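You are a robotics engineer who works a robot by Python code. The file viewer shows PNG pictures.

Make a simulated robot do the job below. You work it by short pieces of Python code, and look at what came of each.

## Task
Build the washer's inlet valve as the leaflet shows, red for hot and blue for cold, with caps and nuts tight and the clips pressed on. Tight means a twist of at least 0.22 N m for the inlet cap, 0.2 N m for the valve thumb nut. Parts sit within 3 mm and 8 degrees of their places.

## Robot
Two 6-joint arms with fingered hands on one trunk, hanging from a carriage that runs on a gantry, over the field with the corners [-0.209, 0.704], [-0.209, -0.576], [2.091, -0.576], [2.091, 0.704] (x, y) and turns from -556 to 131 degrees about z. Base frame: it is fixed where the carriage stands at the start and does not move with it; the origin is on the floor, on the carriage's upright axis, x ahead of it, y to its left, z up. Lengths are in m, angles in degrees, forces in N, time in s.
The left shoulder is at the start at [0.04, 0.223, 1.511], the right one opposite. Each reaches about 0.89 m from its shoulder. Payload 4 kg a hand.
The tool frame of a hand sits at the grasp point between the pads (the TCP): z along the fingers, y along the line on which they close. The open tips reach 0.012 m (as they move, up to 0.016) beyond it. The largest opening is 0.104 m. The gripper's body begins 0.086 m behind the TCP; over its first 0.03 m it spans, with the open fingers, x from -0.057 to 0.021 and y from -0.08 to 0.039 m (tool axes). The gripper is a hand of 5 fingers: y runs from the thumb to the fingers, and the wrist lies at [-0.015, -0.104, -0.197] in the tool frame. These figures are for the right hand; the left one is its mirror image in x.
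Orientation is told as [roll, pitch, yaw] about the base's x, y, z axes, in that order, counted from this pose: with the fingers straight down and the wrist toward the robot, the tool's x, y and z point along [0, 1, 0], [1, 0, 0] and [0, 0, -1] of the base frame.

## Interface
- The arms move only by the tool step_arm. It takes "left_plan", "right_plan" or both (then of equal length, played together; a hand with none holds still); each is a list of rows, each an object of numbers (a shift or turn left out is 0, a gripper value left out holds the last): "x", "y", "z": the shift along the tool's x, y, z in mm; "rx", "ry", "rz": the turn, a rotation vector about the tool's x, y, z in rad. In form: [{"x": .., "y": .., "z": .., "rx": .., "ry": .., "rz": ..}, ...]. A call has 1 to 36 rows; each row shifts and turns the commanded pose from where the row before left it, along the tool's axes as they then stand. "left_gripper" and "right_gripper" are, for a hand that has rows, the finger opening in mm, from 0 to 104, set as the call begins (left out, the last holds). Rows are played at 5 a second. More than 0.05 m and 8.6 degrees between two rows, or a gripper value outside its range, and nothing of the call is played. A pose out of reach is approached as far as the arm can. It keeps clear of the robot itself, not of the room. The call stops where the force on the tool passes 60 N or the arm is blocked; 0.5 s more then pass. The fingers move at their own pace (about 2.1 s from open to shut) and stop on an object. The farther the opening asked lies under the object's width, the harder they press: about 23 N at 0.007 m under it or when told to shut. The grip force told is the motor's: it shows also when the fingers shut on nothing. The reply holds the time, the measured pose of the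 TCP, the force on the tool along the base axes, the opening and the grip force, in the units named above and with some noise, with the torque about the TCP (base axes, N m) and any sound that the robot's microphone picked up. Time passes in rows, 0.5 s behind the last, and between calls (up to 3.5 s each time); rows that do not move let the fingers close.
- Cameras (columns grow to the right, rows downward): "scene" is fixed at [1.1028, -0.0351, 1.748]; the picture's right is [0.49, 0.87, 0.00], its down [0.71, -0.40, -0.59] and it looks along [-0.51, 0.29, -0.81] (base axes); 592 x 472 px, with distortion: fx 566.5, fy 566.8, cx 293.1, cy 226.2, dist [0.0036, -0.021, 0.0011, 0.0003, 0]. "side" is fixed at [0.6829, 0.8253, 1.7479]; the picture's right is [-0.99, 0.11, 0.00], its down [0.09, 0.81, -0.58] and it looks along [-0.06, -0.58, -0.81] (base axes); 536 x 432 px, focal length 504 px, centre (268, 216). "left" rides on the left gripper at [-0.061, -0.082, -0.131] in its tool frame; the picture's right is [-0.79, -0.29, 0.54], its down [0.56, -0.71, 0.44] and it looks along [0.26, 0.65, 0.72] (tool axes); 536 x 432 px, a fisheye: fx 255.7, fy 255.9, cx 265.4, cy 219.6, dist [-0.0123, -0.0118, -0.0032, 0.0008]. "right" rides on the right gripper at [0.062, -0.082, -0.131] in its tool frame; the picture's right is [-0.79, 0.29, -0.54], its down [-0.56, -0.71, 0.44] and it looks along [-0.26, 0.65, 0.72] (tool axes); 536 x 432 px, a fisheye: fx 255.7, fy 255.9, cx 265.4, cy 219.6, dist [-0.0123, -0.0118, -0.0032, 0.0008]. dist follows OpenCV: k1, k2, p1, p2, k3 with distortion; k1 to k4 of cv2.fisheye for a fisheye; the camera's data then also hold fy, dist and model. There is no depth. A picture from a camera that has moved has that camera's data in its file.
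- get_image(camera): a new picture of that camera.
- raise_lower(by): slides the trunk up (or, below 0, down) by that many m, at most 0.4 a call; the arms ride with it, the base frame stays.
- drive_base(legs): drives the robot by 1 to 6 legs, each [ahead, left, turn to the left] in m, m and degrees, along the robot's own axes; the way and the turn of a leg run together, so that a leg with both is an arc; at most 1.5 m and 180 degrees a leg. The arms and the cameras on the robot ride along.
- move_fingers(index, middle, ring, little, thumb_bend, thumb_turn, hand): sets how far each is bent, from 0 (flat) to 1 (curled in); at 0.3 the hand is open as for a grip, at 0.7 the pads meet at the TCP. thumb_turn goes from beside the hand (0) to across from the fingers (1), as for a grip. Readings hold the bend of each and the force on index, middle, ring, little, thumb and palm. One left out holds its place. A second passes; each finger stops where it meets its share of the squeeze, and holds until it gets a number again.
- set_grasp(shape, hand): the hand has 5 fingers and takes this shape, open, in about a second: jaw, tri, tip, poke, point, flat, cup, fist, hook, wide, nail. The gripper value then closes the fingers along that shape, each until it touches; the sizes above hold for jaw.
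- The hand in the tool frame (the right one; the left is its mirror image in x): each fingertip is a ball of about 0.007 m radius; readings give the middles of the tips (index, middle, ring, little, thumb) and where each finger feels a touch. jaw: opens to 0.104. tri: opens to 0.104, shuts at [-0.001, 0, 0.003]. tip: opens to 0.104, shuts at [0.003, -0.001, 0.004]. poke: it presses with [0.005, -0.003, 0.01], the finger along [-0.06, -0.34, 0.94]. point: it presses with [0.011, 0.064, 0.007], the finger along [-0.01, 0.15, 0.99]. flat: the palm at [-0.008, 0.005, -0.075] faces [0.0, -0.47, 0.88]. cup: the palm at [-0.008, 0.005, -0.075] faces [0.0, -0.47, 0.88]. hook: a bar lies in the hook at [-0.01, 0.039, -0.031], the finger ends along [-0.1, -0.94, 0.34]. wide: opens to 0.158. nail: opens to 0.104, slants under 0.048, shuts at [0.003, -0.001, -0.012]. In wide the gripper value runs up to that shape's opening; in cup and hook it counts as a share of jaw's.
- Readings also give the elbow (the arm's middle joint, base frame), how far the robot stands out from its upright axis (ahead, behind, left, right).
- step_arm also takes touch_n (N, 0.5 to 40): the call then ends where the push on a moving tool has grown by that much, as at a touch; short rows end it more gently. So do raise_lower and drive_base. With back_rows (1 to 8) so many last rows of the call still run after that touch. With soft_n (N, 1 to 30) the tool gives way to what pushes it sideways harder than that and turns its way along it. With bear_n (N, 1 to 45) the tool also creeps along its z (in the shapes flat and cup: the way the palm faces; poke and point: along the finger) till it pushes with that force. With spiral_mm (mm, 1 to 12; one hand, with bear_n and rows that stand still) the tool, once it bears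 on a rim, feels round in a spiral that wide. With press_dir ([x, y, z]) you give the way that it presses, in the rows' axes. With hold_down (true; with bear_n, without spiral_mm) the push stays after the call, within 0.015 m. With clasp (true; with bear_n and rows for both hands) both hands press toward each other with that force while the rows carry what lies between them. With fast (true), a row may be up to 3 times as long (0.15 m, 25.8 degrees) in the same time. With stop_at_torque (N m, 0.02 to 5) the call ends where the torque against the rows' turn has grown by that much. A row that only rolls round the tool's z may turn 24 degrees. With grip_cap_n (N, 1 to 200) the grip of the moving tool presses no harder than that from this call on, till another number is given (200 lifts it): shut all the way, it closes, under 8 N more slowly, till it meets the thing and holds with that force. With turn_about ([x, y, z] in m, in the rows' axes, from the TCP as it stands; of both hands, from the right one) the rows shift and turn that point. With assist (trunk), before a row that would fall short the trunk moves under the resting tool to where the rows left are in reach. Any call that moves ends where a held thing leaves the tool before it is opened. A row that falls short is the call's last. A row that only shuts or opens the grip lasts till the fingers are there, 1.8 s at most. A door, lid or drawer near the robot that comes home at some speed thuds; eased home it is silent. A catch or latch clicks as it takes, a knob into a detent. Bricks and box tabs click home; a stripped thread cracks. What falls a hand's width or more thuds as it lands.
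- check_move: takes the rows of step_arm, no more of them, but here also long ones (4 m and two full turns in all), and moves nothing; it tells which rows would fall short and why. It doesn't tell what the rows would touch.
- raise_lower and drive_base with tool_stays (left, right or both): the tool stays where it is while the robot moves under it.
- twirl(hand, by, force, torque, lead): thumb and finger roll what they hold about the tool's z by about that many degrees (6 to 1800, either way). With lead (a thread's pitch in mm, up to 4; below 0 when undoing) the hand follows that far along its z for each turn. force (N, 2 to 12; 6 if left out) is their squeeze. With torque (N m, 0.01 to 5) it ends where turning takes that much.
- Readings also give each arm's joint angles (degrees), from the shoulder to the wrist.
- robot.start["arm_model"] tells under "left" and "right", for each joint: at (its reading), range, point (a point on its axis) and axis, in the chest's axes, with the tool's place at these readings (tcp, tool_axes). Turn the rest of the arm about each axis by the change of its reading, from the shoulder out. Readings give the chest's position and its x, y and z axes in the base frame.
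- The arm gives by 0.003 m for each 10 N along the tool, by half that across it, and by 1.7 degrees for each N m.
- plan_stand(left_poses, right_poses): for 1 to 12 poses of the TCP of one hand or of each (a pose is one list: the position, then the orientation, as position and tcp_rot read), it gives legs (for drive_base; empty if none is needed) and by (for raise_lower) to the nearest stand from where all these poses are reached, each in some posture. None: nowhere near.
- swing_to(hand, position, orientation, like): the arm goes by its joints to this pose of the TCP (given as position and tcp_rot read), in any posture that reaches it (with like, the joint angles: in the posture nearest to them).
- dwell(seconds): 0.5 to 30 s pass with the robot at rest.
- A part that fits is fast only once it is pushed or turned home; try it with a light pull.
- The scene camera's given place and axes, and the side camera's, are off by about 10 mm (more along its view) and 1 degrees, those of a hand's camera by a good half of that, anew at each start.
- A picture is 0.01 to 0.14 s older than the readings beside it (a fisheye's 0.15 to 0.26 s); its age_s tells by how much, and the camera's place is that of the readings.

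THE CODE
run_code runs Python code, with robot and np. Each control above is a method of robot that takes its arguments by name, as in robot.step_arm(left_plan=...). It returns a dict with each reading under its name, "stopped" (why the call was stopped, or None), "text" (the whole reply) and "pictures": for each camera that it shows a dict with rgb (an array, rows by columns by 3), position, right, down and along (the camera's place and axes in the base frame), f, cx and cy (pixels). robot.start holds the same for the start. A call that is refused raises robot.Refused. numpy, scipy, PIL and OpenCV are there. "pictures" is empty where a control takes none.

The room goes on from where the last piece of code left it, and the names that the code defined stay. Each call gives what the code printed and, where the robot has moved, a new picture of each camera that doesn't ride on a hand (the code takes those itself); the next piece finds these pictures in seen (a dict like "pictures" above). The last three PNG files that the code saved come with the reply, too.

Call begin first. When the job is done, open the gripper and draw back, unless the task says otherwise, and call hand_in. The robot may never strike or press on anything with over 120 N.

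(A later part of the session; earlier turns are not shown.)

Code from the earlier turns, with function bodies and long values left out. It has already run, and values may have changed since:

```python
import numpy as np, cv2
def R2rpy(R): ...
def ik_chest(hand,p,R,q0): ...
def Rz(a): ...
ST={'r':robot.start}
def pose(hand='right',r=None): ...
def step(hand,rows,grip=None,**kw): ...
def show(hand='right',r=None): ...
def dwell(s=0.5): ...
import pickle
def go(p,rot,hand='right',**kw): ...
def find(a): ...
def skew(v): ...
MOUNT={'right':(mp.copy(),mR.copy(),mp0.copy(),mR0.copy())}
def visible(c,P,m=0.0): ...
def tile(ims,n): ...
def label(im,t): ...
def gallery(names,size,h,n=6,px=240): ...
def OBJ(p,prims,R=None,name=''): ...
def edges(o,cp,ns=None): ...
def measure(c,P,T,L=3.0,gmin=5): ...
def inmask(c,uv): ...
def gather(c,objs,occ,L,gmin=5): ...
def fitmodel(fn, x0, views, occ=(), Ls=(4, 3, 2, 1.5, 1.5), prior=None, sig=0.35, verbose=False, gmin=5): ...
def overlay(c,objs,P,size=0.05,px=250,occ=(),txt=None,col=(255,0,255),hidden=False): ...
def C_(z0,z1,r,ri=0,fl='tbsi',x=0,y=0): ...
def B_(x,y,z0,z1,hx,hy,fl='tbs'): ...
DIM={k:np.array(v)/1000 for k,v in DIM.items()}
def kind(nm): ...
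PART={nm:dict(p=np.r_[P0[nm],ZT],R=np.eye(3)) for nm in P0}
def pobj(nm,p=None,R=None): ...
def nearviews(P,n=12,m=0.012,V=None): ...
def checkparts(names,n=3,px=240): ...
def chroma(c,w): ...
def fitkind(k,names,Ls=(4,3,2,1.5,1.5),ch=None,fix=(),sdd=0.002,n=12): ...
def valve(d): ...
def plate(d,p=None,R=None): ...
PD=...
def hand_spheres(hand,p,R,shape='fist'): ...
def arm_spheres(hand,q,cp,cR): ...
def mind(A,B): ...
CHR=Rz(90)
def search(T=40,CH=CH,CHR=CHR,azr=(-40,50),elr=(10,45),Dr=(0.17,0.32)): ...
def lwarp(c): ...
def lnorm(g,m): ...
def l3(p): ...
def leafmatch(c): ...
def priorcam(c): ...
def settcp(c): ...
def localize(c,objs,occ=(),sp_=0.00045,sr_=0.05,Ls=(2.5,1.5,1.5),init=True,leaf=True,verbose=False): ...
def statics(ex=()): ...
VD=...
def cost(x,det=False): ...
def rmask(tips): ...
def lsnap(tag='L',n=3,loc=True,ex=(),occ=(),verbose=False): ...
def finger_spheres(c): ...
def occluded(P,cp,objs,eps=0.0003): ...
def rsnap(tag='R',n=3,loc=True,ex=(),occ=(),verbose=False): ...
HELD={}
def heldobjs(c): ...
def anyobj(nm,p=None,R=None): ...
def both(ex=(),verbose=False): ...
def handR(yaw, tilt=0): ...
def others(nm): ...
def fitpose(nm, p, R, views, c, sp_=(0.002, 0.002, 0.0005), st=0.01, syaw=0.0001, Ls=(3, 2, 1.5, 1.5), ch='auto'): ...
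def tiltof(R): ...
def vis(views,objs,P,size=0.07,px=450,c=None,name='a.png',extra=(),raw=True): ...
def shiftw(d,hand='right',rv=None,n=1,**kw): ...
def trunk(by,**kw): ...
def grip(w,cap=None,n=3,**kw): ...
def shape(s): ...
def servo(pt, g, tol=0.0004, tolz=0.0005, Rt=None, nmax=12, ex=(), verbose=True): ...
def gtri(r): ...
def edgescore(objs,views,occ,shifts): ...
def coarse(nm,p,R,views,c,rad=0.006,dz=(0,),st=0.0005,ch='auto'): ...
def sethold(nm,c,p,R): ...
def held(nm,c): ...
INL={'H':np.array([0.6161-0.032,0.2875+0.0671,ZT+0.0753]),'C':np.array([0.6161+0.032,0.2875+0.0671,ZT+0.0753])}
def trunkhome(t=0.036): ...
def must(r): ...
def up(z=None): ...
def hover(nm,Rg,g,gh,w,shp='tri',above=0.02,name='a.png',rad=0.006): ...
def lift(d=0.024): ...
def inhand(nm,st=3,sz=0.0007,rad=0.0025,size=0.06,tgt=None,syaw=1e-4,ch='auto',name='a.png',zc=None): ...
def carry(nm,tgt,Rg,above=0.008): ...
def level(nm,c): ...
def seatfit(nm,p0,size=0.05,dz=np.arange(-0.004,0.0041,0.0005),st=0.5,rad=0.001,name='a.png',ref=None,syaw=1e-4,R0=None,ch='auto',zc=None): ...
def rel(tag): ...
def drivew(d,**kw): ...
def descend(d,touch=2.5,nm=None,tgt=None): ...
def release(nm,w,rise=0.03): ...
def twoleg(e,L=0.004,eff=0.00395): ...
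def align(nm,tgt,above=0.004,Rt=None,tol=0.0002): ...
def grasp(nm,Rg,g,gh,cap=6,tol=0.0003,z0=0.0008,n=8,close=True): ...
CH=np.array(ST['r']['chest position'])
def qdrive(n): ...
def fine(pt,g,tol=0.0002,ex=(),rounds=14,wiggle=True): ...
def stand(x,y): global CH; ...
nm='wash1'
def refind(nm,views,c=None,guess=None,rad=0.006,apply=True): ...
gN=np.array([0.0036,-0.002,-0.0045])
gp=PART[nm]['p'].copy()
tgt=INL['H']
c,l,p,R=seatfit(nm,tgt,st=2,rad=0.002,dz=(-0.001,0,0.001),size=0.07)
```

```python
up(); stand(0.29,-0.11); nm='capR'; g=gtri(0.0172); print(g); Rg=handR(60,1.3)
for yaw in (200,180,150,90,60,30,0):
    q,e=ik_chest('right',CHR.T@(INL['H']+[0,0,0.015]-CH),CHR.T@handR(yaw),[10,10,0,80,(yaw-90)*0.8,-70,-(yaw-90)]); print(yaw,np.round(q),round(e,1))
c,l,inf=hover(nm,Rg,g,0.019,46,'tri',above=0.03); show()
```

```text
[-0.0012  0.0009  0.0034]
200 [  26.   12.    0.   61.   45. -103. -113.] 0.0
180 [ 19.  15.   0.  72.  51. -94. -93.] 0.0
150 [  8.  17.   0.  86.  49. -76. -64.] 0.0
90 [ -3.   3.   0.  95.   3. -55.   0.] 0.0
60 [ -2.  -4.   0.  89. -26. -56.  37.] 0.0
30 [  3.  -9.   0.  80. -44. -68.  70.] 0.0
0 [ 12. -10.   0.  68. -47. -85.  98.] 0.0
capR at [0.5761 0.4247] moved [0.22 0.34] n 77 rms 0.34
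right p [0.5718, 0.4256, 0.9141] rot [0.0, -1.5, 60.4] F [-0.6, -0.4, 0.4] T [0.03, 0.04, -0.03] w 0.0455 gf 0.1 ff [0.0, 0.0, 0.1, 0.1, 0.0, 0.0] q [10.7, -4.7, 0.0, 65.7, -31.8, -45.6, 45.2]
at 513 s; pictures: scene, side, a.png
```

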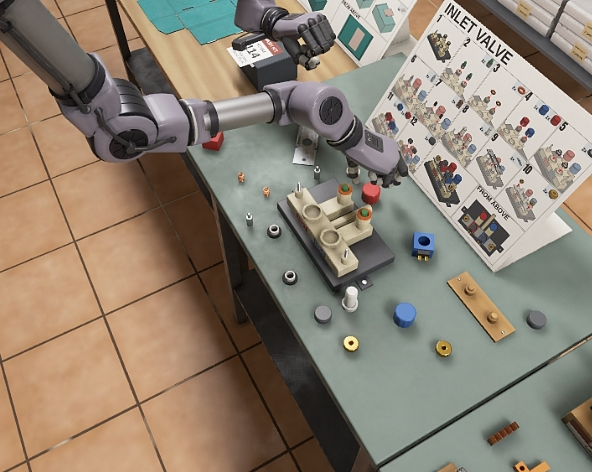

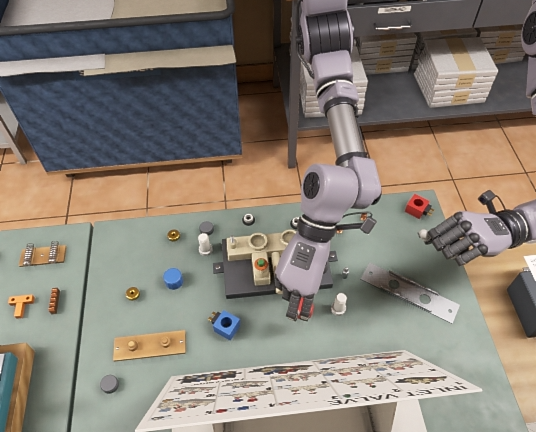

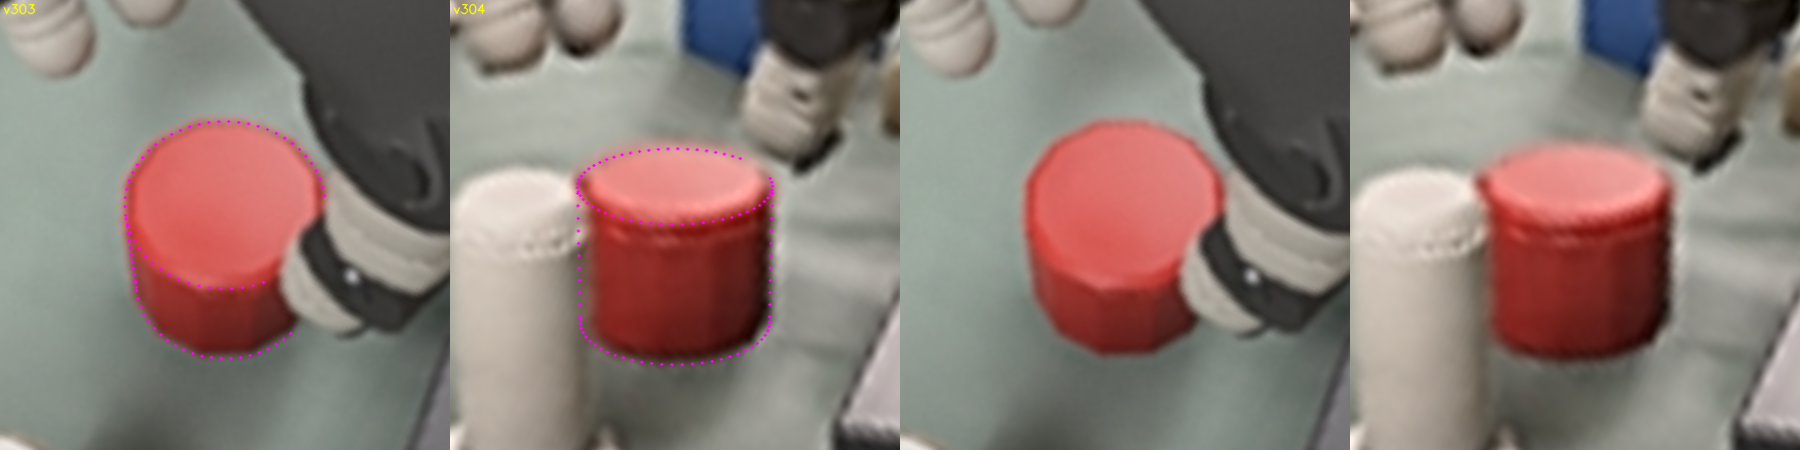

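```python
grasp(nm,Rg,g,0.019,cap=10,z0=0.0); print(ST['r']['right_fingertips']); lift()
tgt=INL['H']+[0,0,0.011]; Rp=handR(120,1.3)
carry(nm,tgt,Rp,0.006); c,l,p,R=inhand(nm,st=2,tgt=tgt,size=0.075,zc=0.003)
```

```text
fine [[-0.51, 0.94], [0.69, -0.18], [-0.5, -0.07]] -> [-0.5  -0.07 -0.88]
right p [0.5744, 0.4234, 0.883] rot [-0.1, -1.4, 60.4] F [-0.1, -0.5, 0.1] T [0.02, -0.01, -0.01] w 0.0243 gf 9.7 ff [6.9, 3.4, 0.0, 0.0, 10.2, 0.1] q [11.9, -3.9, 0.0, 57.7, -34.8, -39.7, 50.3]
grasp pt err [-0.36 -0.08  0.02]
[[0.0069, 0.0169, 0.0051], [-0.0099, 0.0178, 0.0038], [-0.0268, -0.0038, -0.0663], [-0.0431, -0.0078, -0.0711], [0.0004, -0.0232, 0.003]]
right p [0.5751, 0.4232, 1.0013] rot [0.0, -1.4, 60.4] F [0.1, 0.6, 0.2] T [-0.04, 0.02, -0.01] w 0.0235 gf 9.9 ff [6.7, 3.4, 0.1, 0.0, 9.9, 0.0] q [8.9, -6.0, 0.0, 85.5, -26.6, -61.4, 34.5]
inhand d [ 3.2  -2.17  1.4 ] tilt [-0.2 -0.9] sd [0.09 0.13 0.12 0.44 0.36 0.  ] n 139 rms 0.23 to tgt [ 1.43 -3.55  5.61]
at 528 s; pictures: scene, side, a.png
```

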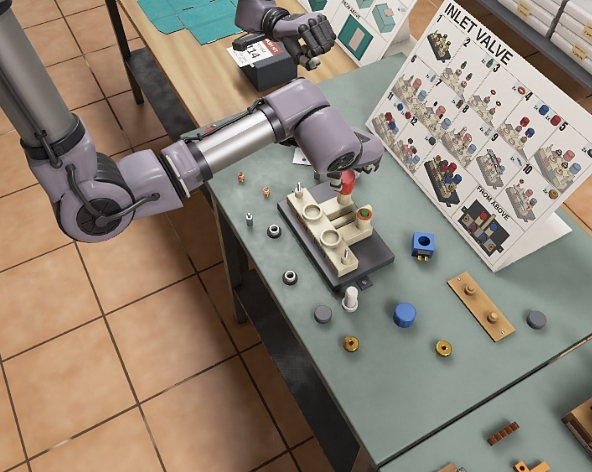

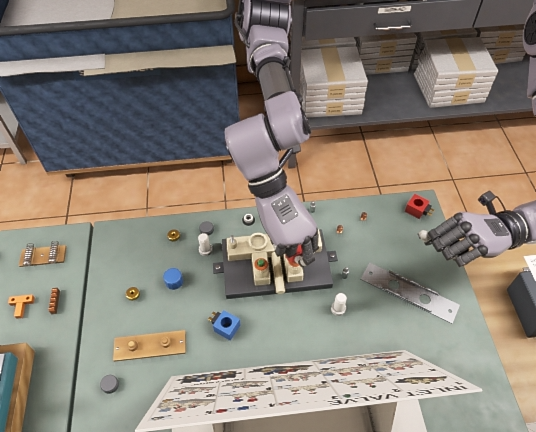

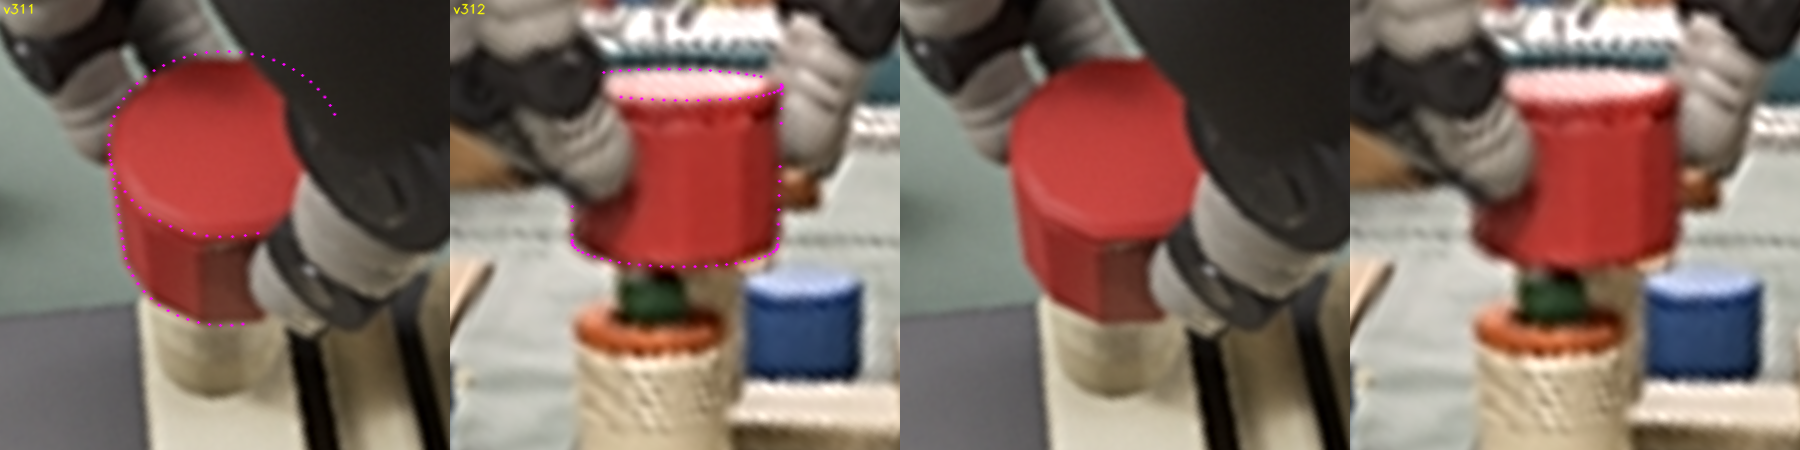

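```python
DIM['cap']=np.array([0.0256,0.0172]); PART['capB']['p'][2]=0.861
c,l,p,R=inhand(nm,st=1,tgt=tgt,size=0.075,zc=0.003,rad=0,name='b.png'); print(HELD[nm][0])
Rp=Rz(55)@level(nm,c); t=tgt+[0,0,0.006]-Rp@HELD[nm][0]; must(go(t,Rp)); show()
c,l,p,R=inhand(nm,st=1,tgt=tgt,size=0.075,zc=0.003,rad=0); print(HELD[nm][0])
```

```text
inhand d [ 0.04 -0.2   0.84] tilt [-0.3 -0.6] sd [0.09 0.13 0.13 0.41 0.37 0.  ] n 135 rms 0.24 to tgt [ 1.61 -3.86  6.45]
[-0.0026 -0.0034  0.02  ]
right p [0.5829, 0.3521, 0.9748] rot [1.1, -1.2, 174.7] F [-0.3, -0.2, -0.5] T [0.03, -0.03, -0.01] w 0.0235 gf 9.8 ff [7.3, 3.3, 0.1, 0.1, 9.7, 0.1] q [16.5, 16.9, 0.0, 78.9, 54.6, -94.3, -84.3]
inhand d [-0.28  0.2  -1.12] tilt [-0.1  0.4] sd [0.19 0.11 0.18 0.38 0.58 0.  ] n 107 rms 0.29 to tgt [1.06 0.19 7.12]
[-0.0028 -0.0032  0.0212]
at 531 s; pictures: scene, side, b.png, a.png
```

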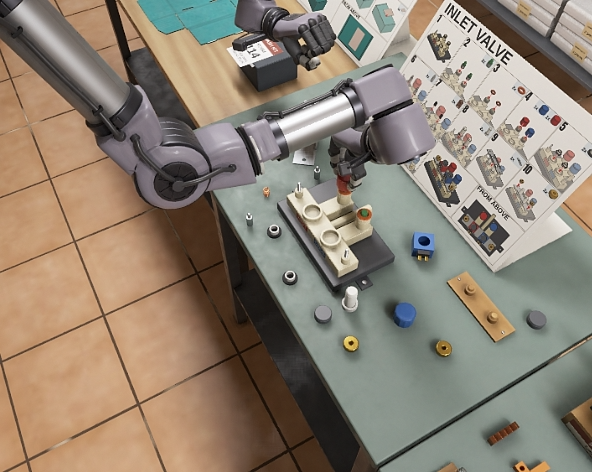

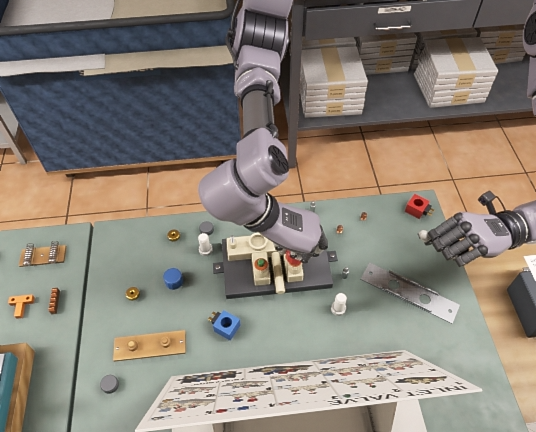

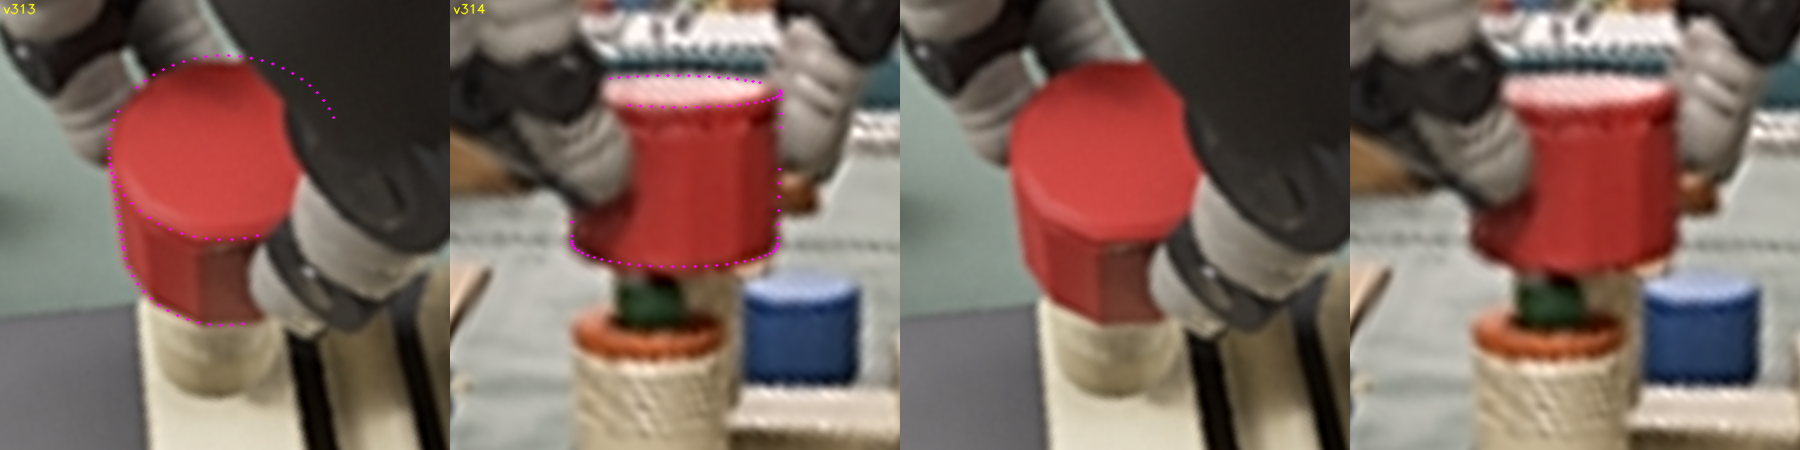

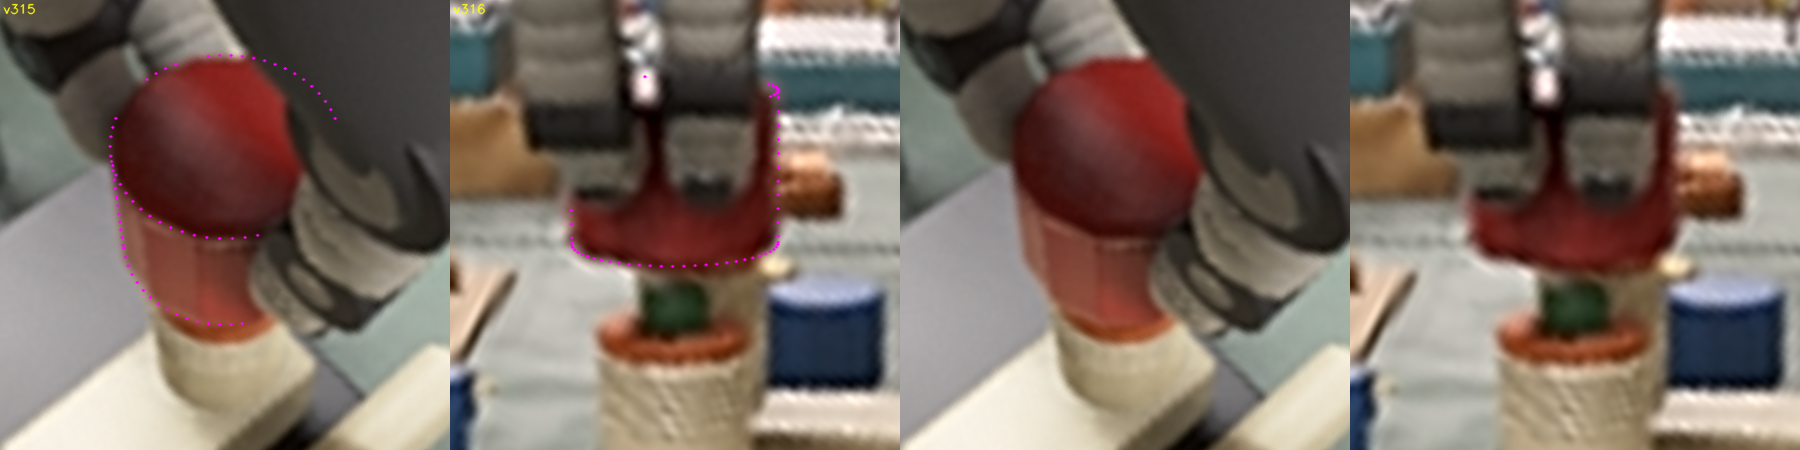

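```python
HELD[nm]=(np.array([-0.0027,-0.0033,0.0206]),HELD[nm][1]); tgt=INL['H']
c=fine(tgt+[0,0,0.016],HELD[nm][0],tol=0.0002)
c=descend(held(nm,c)[0][2]-tgt[2]-0.005,2.5,nm,tgt)
c=descend(0.018,2.5,nm,tgt); show()
l=lsnap(ex=(nm,)); vis([c,l],[pobj(nm,*held(nm,c))],tgt+[0,0,0.0],0.075,c=c)
```

```text
fine [[-1.19, -0.05], [-0.05, -0.18]] -> [-0.05 -0.18 -2.65]
F [-0.27, 0.03, -0.22] ff [7.2, 3.2, 0.0, 0.0, 9.6, 0.0] bottom-tgt [0.06 0.14 4.67]
STOPPED: the force on the tool changed by as much as was asked; the commanded pose is now the measured one
F [-0.24, -0.95, 1.01] ff [7.6, 3.4, 0.1, 0.0, 9.9, 0.1] bottom-tgt [-0.24 -0.4  -5.57]
right p [0.5806, 0.3522, 0.9511] rot [1.2, -1.0, 175.0] F [0.2, -1.0, 0.7] T [0.02, 0.01, 0.05] w 0.0235 gf 10.0 ff [7.6, 2.9, 0.0, 0.0, 9.6, 0.1] q [16.6, 16.8, 0.0, 78.7, 54.5, -94.6, -84.6]
at 538 s; pictures: scene, side, a.png
```

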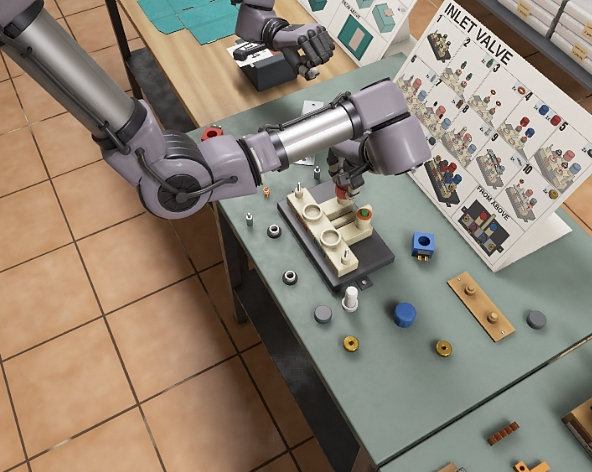

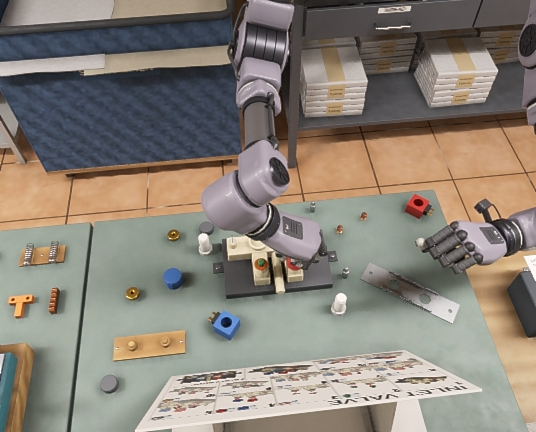

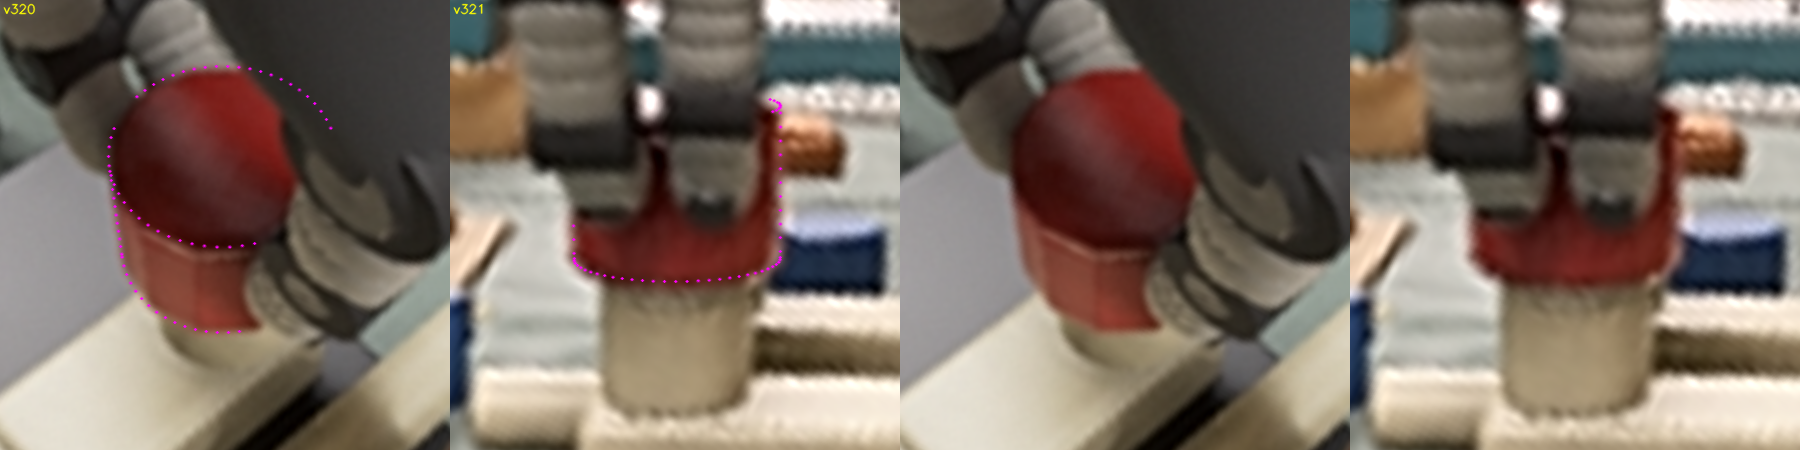

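```python
lib14=r'''
def turn(deg,about,per=7.5,axis=None,**kw):
    p,R=pose(); a=R.T@np.array([0,0,-1.]) if axis is None else np.array(axis)
    n=int(np.ceil(abs(deg)/per)); v=a*np.radians(deg)/n
    return step('right',[dict(rx=float(v[0]),ry=float(v[1]),rz=float(v[2]))]*n,turn_about=[float(x) for x in about],**kw)
def meanT(n=4):
    T=[];F=[]
    for i in range(n): r=dwell(0.5); T.append(r['right_wrist_torque']); F.append(r['right_mean force'])
    return np.mean(T,0),np.mean(F,0)
def stat(nm,tgt,n=2):
    T,F=meanT(n); c=rsnap(); p,R=held(nm,c)
    print('yaw %.1f'%R2rpy(c['R'])[2],'rp',np.round(R2rpy(c['R'])[:2],1),'pos',np.round((p-tgt)*1000,2),'F',np.round(F,1),'T',np.round(T,3),'ff',ST['r']['right_finger forces']); return c
'''
open('lib14.py','w').write(lib14); exec(lib14)
ax=HELD[nm][1][:,2]*-1; ax=c['R'].T@np.array([0,0,-1.])
for k in range(3):
    r=turn(45,HELD[nm][0],axis=ax,bear_n=4,stop_at_torque=0.15); c=stat(nm,tgt)
    if r['stopped']: break
print(r['text'][-600:])
l=lsnap(ex=(nm,)); vis([c,l],[pobj(nm,*held(nm,c))],tgt+[0,0,0.0],0.075,c=c)
```

```text
yaw 130.3 rp [ 1.4 -1.3] pos [-0.57 -0.31 -6.29] F [-1.2 -0.9  2.9] T [0.005 0.015 0.035] ff [8.0, 2.8, 0.1, 0.0, 9.7, 0.0]
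yaw 84.9 rp [ 1.2 -1.1] pos [-0.52  0.27 -6.53] F [-1.3 -0.8  2.6] T [-0.005  0.015  0.045] ff [7.6, 2.2, 0.1, 0.0, 9.1, 0.0]
yaw 40.1 rp [ 1.  -1.3] pos [-0.51  0.61 -6.86] F [-0.9 -0.1  2.9] T [-0.03  0.02  0.06] ff [7.3, 2.7, 0.0, 0.0, 9.8, 0.0]
0.0038, -0.0663], [-0.0431, -0.0078, -0.0711], [-0.0005, -0.0253, 0.0032]]
right_touch: [[0.0033, 0.0098, 0.0043], [-0.0096, 0.0122, 0.0036], -, -, [-0.0018, -0.0196, 0.0024]]
right_joint angles: [1.0, -8.3, 0.0, 87.7, -39.2, -64.7, 57.8]
right_elbow: [0.4636, -0.0352, 1.1494]
right joints allow a turn about the tool's z of: [120.0, -190.0]
trunk travel left (down, up): [-0.742, 0.058]
robot x, y, heading: [0.2941, -0.1082, 89.6]
stands out: [0.583, 0.094, 0.285, 0.349]
chest position: [0.2904, -0.1097, 1.4885]
chest axes: [[0.0049, 1.0, 0.0002], [-1.0, 0.0049, 0.0001], [0.0001, -0.0002, 1.0]]
at 548 s; pictures: scene, side, a.png
```

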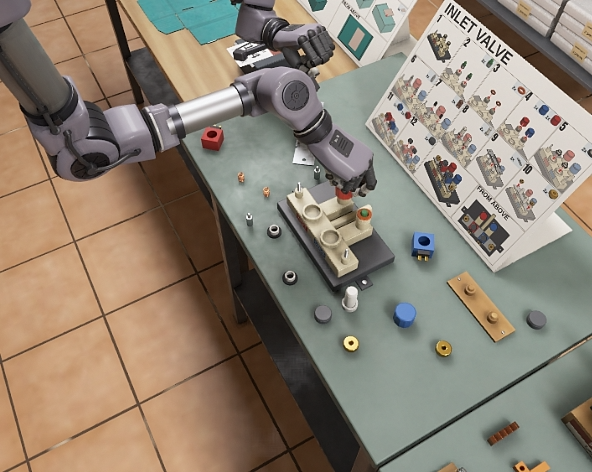

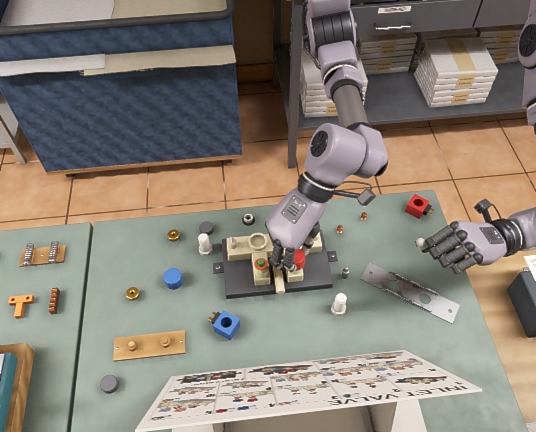

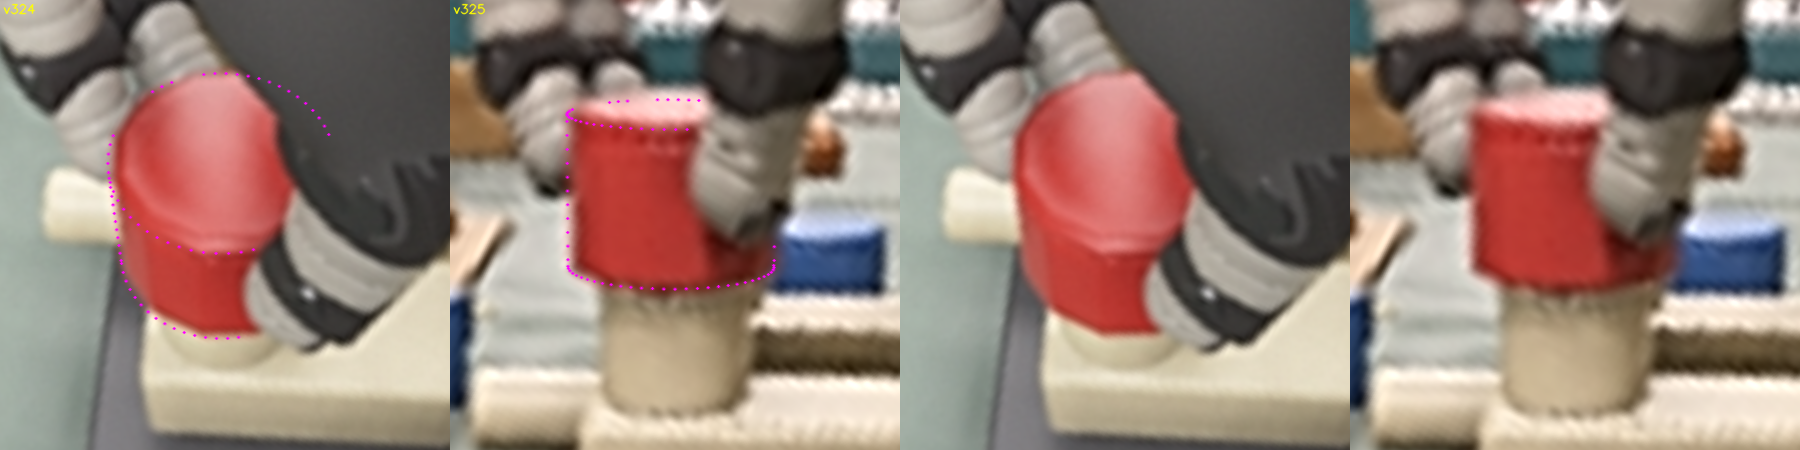

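```python
def rewind(nm,tgt,yaw,w,cap,gq,zb,tilt=1.3):
    grip(w,n=5); c=rsnap(); y0=R2rpy(c['R'])[2]
    if y0<-90: y0+=360
    must(turn(-(yaw-y0),gq)); Rt=handR(yaw,tilt)
    c=servo(tgt+[0,0,zb],gq,tol=0.0007,tolz=0.0008,nmax=4,verbose=False)
    grip(0,cap=cap,n=8); return stat(nm,tgt)
TOT={'capR':135}
gq=HELD[nm][0].copy()
c=rewind(nm,tgt,175,50,12,gq,-0.0068)
for k in range(3):
    r=turn(45,gq,bear_n=3,stop_at_torque=0.12); c=stat(nm,tgt)
    if r['stopped']: break
l=lsnap(ex=(nm,)); vis([c,l],[pobj(nm,*held(nm,c))],tgt+[0,0,0.0],0.075,c=c)
```

```text
yaw 174.9 rp [ 0.8 -1.3] pos [ 0.42 -0.7  -6.9 ] F [ 1.8 -1.7  0.2] T [-0.01  -0.015 -0.01 ] ff [4.9, 5.5, 0.0, 0.1, 12.5, 0.0]
yaw 130.1 rp [ 0.8 -1. ] pos [-0.18 -0.23 -7.49] F [ 1.1 -3.   3. ] T [-0.02   0.    -0.005] ff [5.1, 5.1, 0.1, 0.0, 12.6, 0.1]
yaw 84.9 rp [ 1.1 -1.5] pos [-0.92  0.16 -8.04] F [-1.3 -2.9  2.3] T [-0.025 -0.035  0.025] ff [5.1, 5.3, 0.0, 0.0, 12.6, 0.1]
yaw 39.9 rp [ 1.  -1.3] pos [-1.06  0.42 -8.28] F [-1.3 -1.2  2.7] T [-0.02   0.025  0.035] ff [5.9, 5.8, 0.0, 0.0, 12.3, 0.1]
at 573 s; pictures: scene, side, a.png
```

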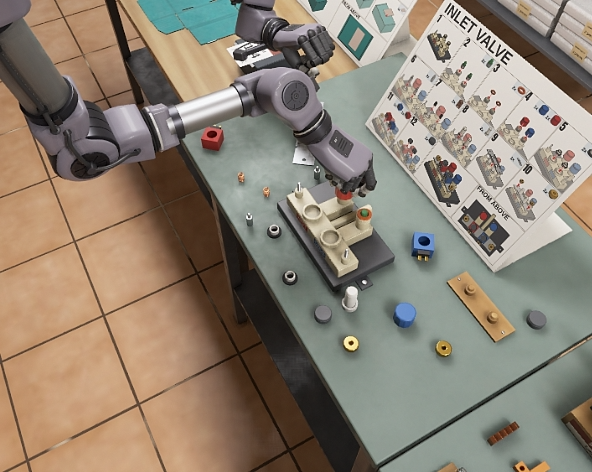

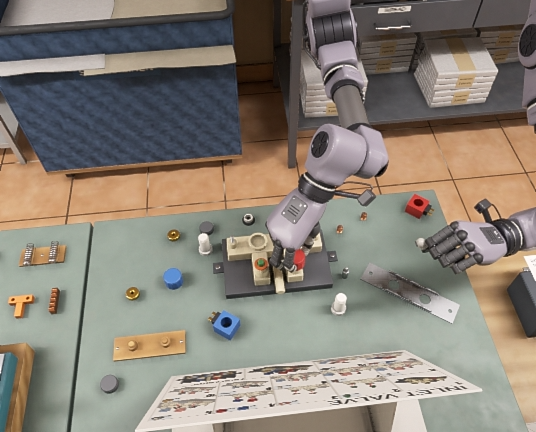

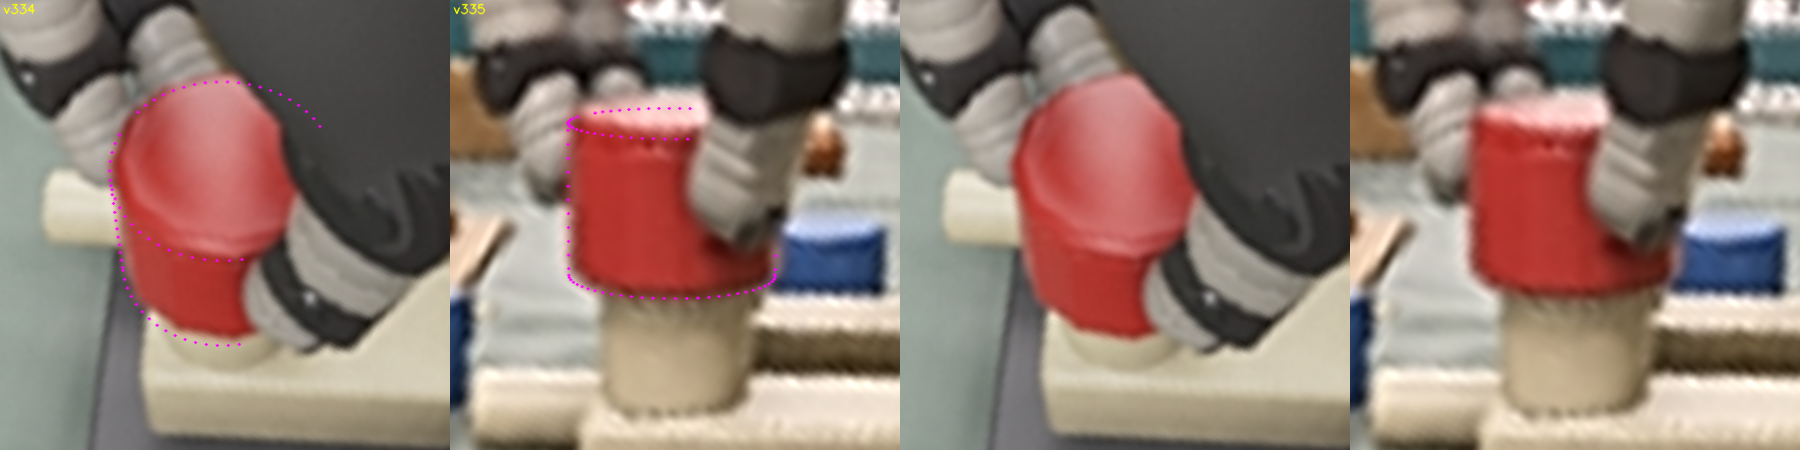

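```python
TOT['capR']=270; zb=-0.0076; done=False
for s in range(3):
    c=rewind(nm,tgt,175,50,12,gq,zb)
    for k in range(3):
        y0=R2rpy(c['R'])[2]; r=turn(45,gq,bear_n=3,stop_at_torque=0.12,per=5); c=stat(nm,tgt); TOT[nm]+=y0-R2rpy(c['R'])[2]
        if r['stopped']: done=True; break
    zb-=0.0008
    if done: break
print(TOT)
l=lsnap(ex=(nm,)); vis([c,l],[pobj(nm,*held(nm,c))],tgt+[0,0,0.0],0.075,c=c)
```

```text
yaw 175.0 rp [ 0.9 -1.3] pos [ 0.49  0.05 -8.32] F [ 0.1 -1.1 -0.1] T [0.   0.05 0.  ] ff [5.5, 3.3, 0.0, 0.0, 8.8, 0.0]
yaw 129.8 rp [ 0.7 -1.1] pos [ 0.32 -0.07 -9.36] F [-1.4 -2.1  2.7] T [-0.03  0.02  0.02] ff [7.4, 5.2, 0.0, 0.0, 12.9, 0.0]
yaw 84.9 rp [ 0.8 -0.8] pos [-0.24  0.03 -9.78] F [-2.  -3.2  3.1] T [-0.05  -0.005 -0.02 ] ff [6.1, 4.2, 0.0, 0.0, 13.3, 0.1]
yaw 39.8 rp [ 1.2 -1. ] pos [ -0.44   0.22 -10.07] F [-1.6 -0.9  2.9] T [-0.015  0.02   0.02 ] ff [7.1, 4.5, 0.0, 0.1, 12.5, 0.0]
yaw 175.0 rp [ 1.2 -0.7] pos [-0.06 -0.53 -8.97] F [ 0.3 -0.9 -0. ] T [0.    0.04  0.025] ff [4.4, 6.0, 0.0, 0.1, 10.6, 0.1]
yaw 130.1 rp [ 1.1 -1. ] pos [-0.47 -0.17 -9.66] F [-0.2 -1.1  2.8] T [-0.01  -0.015  0.04 ] ff [4.5, 6.0, 0.1, 0.0, 10.8, 0.1]
yaw 84.9 rp [ 1.1 -0.7] pos [ -0.53   0.3  -10.2 ] F [-0.8 -1.   4. ] T [0.015 0.    0.03 ] ff [4.4, 6.3, 0.0, 0.0, 11.3, 0.0]
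yaw 40.0 rp [ 1.2 -0.8] pos [ -0.45   0.55 -10.56] F [ 0.3 -0.6  3.1] T [0.01 0.   0.04] ff [4.4, 6.9, 0.0, 0.0, 10.7, 0.0]
yaw 174.7 rp [ 0.9 -0.4] pos [-0.8  -0.32 -9.47] F [-0.5 -0.3  0.2] T [-0.025  0.01   0.03 ] ff [3.3, 4.4, 0.0, 0.0, 6.7, 0.1]
yaw 130.1 rp [ 1.2 -0.5] pos [ -0.86   0.29 -10.57] F [ 0.6 -0.1  2.4] T [-0.015 -0.03   0.055] ff [4.6, 7.0, 0.0, 0.0, 11.3, 0.0]
yaw 84.8 rp [ 1.2 -0.4] pos [ -0.88   0.27 -10.98] F [1.  2.  1.8] T [ 0.04  -0.005  0.04 ] ff [5.1, 7.9, 0.0, 0.1, 10.2, 0.0]
yaw 40.0 rp [ 1.3 -0.5] pos [ -0.58   0.5  -11.46] F [1.  2.7 2.3] T [ 0.02  -0.04   0.015] ff [5.0, 8.3, 0.0, 0.0, 10.2, 0.0]
{'capR': np.float64(674.8494699980192)}
at 647 s; pictures: scene, side, a.png
```

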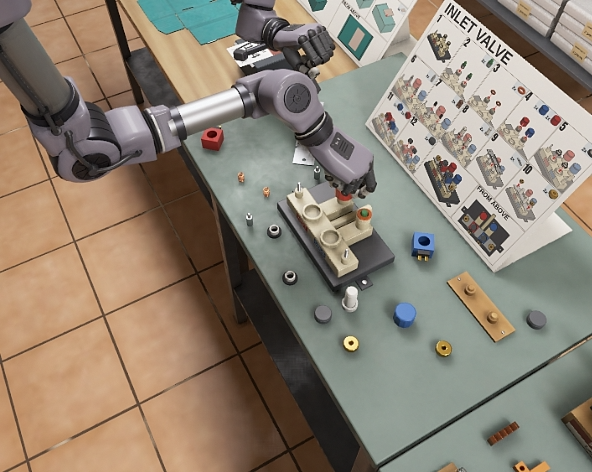

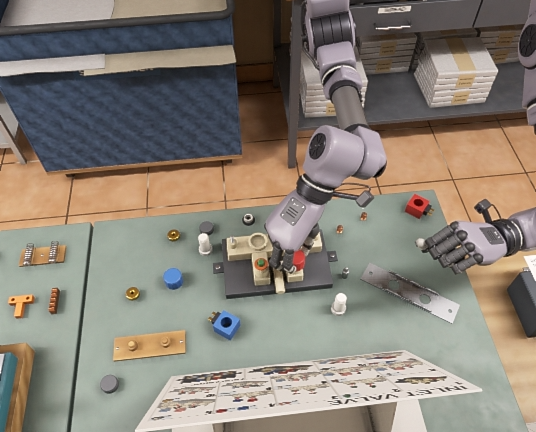

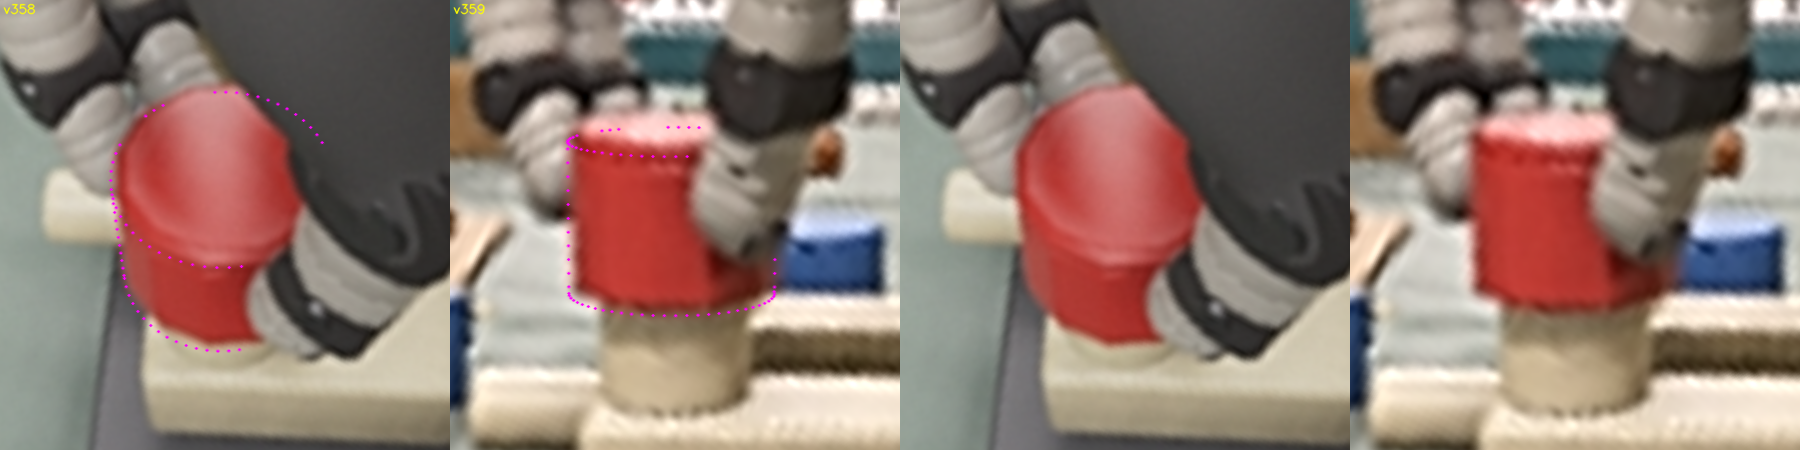

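```python
def depth(nm,tgt,zb):
    c,l=both(); p,R,inf=fitpose(nm,tgt+[0,0,zb],np.eye(3),[c,l],c,sp_=(0.0002,0.0002,0.002),st=0.5,Ls=(2,1.5,1.5)); print('  true depth',np.round((p-tgt)*1000,2),tiltof(R)); return (p-tgt)[2]
done=False
for s in range(2):
    zb=depth(nm,tgt,zb)
    c=rewind(nm,tgt,175,50,12,gq,zb)
    for k in range(3):
        y0=R2rpy(c['R'])[2]; r=turn(45,gq,bear_n=3,stop_at_torque=0.12,per=5); c=stat(nm,tgt); TOT[nm]+=y0-R2rpy(c['R'])[2]
        if r['stopped']: done=True; break
    if done: break
print(TOT); zb=depth(nm,tgt,zb)
l=lsnap(ex=(nm,)); vis([c,l],[pobj(nm,tgt+[0,0,zb],np.eye(3))],tgt+[0,0,0.0],0.075,c=c)
```

```text
true depth [-0.16  0.01 -9.5 ] [-0.2 -0.4]
yaw 174.7 rp [ 1.4 -0.6] pos [-0.23 -0.14 -9.54] F [-0.3 -1.   0. ] T [-0.01   0.    -0.005] ff [5.5, 5.5, 0.0, 0.1, 10.8, 0.1]
yaw 129.8 rp [ 1.3 -0.4] pos [ -0.29   0.22 -10.19] F [-0.  -0.2  2.4] T [-0.015  0.005  0.015] ff [5.6, 6.6, 0.0, 0.0, 12.7, 0.0]
yaw 85.0 rp [ 1.4 -0.6] pos [ -0.43   0.28 -10.51] F [-0.4 -1.   3. ] T [ 0.01  -0.015  0.005] ff [5.9, 6.5, 0.0, 0.1, 13.0, 0.0]
yaw 39.8 rp [ 1.5 -0.7] pos [ -0.44   0.08 -10.8 ] F [-0.2 -0.6  3. ] T [ 0.02  -0.02   0.045] ff [5.6, 7.2, 0.0, 0.1, 12.7, 0.0]
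  true depth [ -0.25   0.16 -10.12] [-0.2 -0.5]
yaw 174.9 rp [ 1.5 -0.6] pos [  0.7   -0.6  -10.87] F [ 0.5 -0.6 -0. ] T [-0.015 -0.035 -0.005] ff [3.5, 3.5, 0.0, 0.0, 7.4, 0.0]
yaw 129.7 rp [ 1.1 -0.9] pos [  0.24  -0.62 -11.52] F [-0.8 -2.2  2.8] T [-0.03  -0.015 -0.005] ff [5.4, 5.2, 0.1, 0.0, 12.4, 0.0]
yaw 84.9 rp [ 1.2 -0.6] pos [ -0.36  -0.54 -12.01] F [-2.  -3.2  2.6] T [0.01 0.   0.01] ff [5.3, 5.0, 0.0, 0.0, 12.6, 0.0]
yaw 39.7 rp [ 1.6 -0.5] pos [ -0.93   0.28 -12.26] F [-3.2 -1.7  3.3] T [-0.005 -0.04   0.005] ff [4.3, 4.9, 0.0, 0.0, 12.0, 0.0]
{'capR': np.float64(944.9261544318028)}
  true depth [ -0.26  -0.   -10.89] [-0.1 -0.5]
at 697 s; pictures: scene, side, a.png
```

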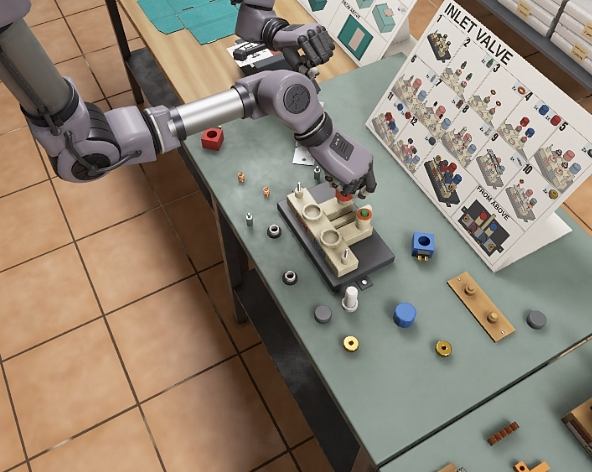

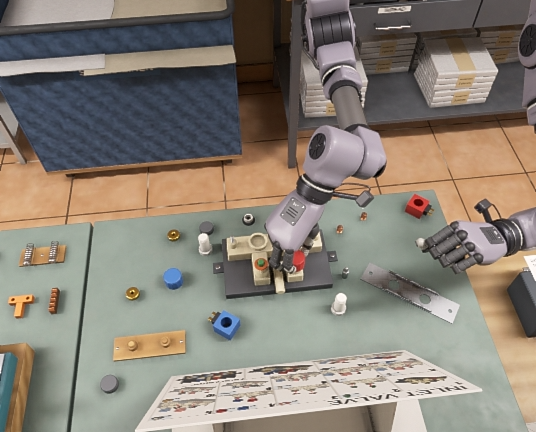

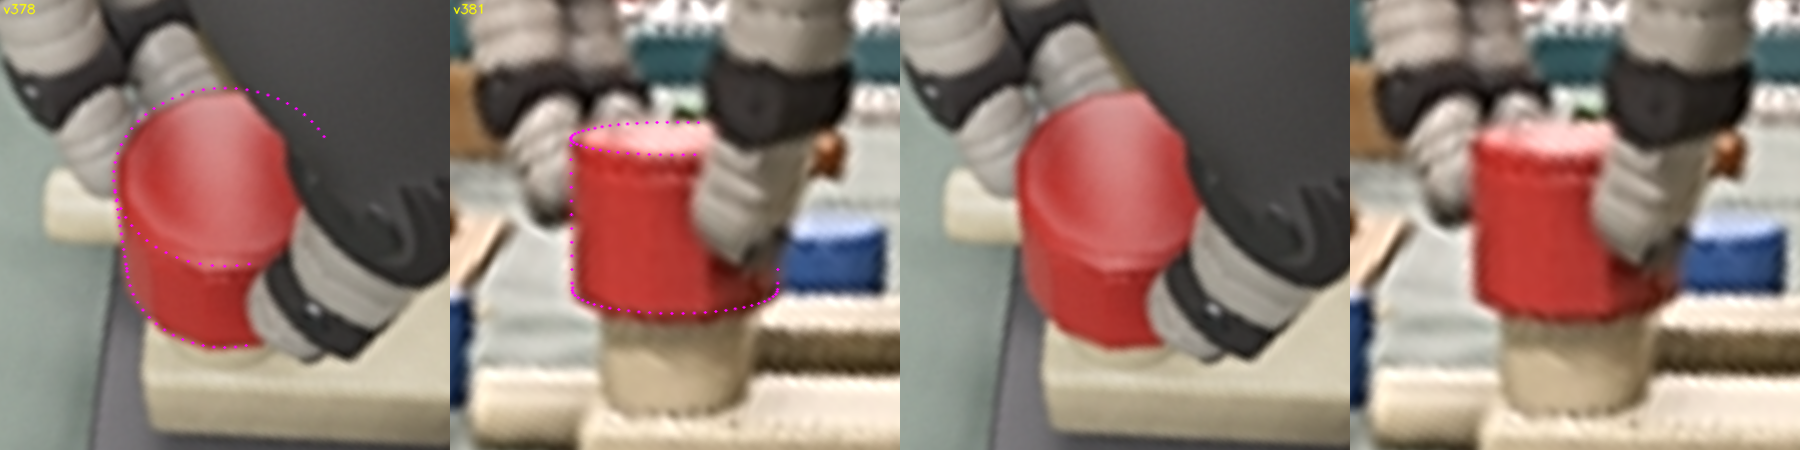

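```python
done=False
for s in range(2):
    c=rewind(nm,tgt,175,50,14,gq,zb)
    for k in range(3):
        y0=R2rpy(c['R'])[2]; r=turn(45,gq,bear_n=3,stop_at_torque=0.12,per=4); c=stat(nm,tgt); TOT[nm]+=y0-R2rpy(c['R'])[2]
        if r['stopped']: done=True; break
    zb=depth(nm,tgt,zb)
    if done: break
print(TOT)
l=lsnap(ex=(nm,)); vis([c,l],[pobj(nm,tgt+[0,0,zb],np.eye(3))],tgt+[0,0,0.0],0.075,c=c)
```

```text
yaw 174.9 rp [ 1.2 -0.2] pos [  0.69  -0.89 -11.17] F [ 1.5 -1.8 -0.3] T [-0.02   0.01  -0.005] ff [6.7, 6.1, 0.0, 0.1, 14.5, 0.0]
yaw 130.1 rp [ 1.4 -0.3] pos [ -0.18  -0.87 -11.94] F [-0.  -3.3  2.4] T [-0.005  0.02   0.005] ff [6.9, 6.4, 0.1, 0.1, 15.8, 0.0]
yaw 85.1 rp [ 1.3 -0.5] pos [ -0.83  -0.28 -12.12] F [-2.3 -2.8  2.8] T [0.    0.005 0.05 ] ff [7.1, 5.9, 0.1, 0.1, 15.1, 0.1]
STOPPED: stopped in row 10 (right hand): the torque grew by the amount asked; the commanded pose is now the measured one
yaw 51.3 rp [ 1.1 -0.6] pos [ -1.47   0.54 -12.17] F [-0.1 -1.   1. ] T [ 0.03  -0.015  0.195] ff [8.5, 6.6, 0.1, 0.0, 13.4, 0.0]
  true depth [ -0.26   0.02 -11.41] [-0.2 -0.1]
{'capR': np.float64(1068.5372526272608)}
at 727 s; pictures: scene, side, a.png
```

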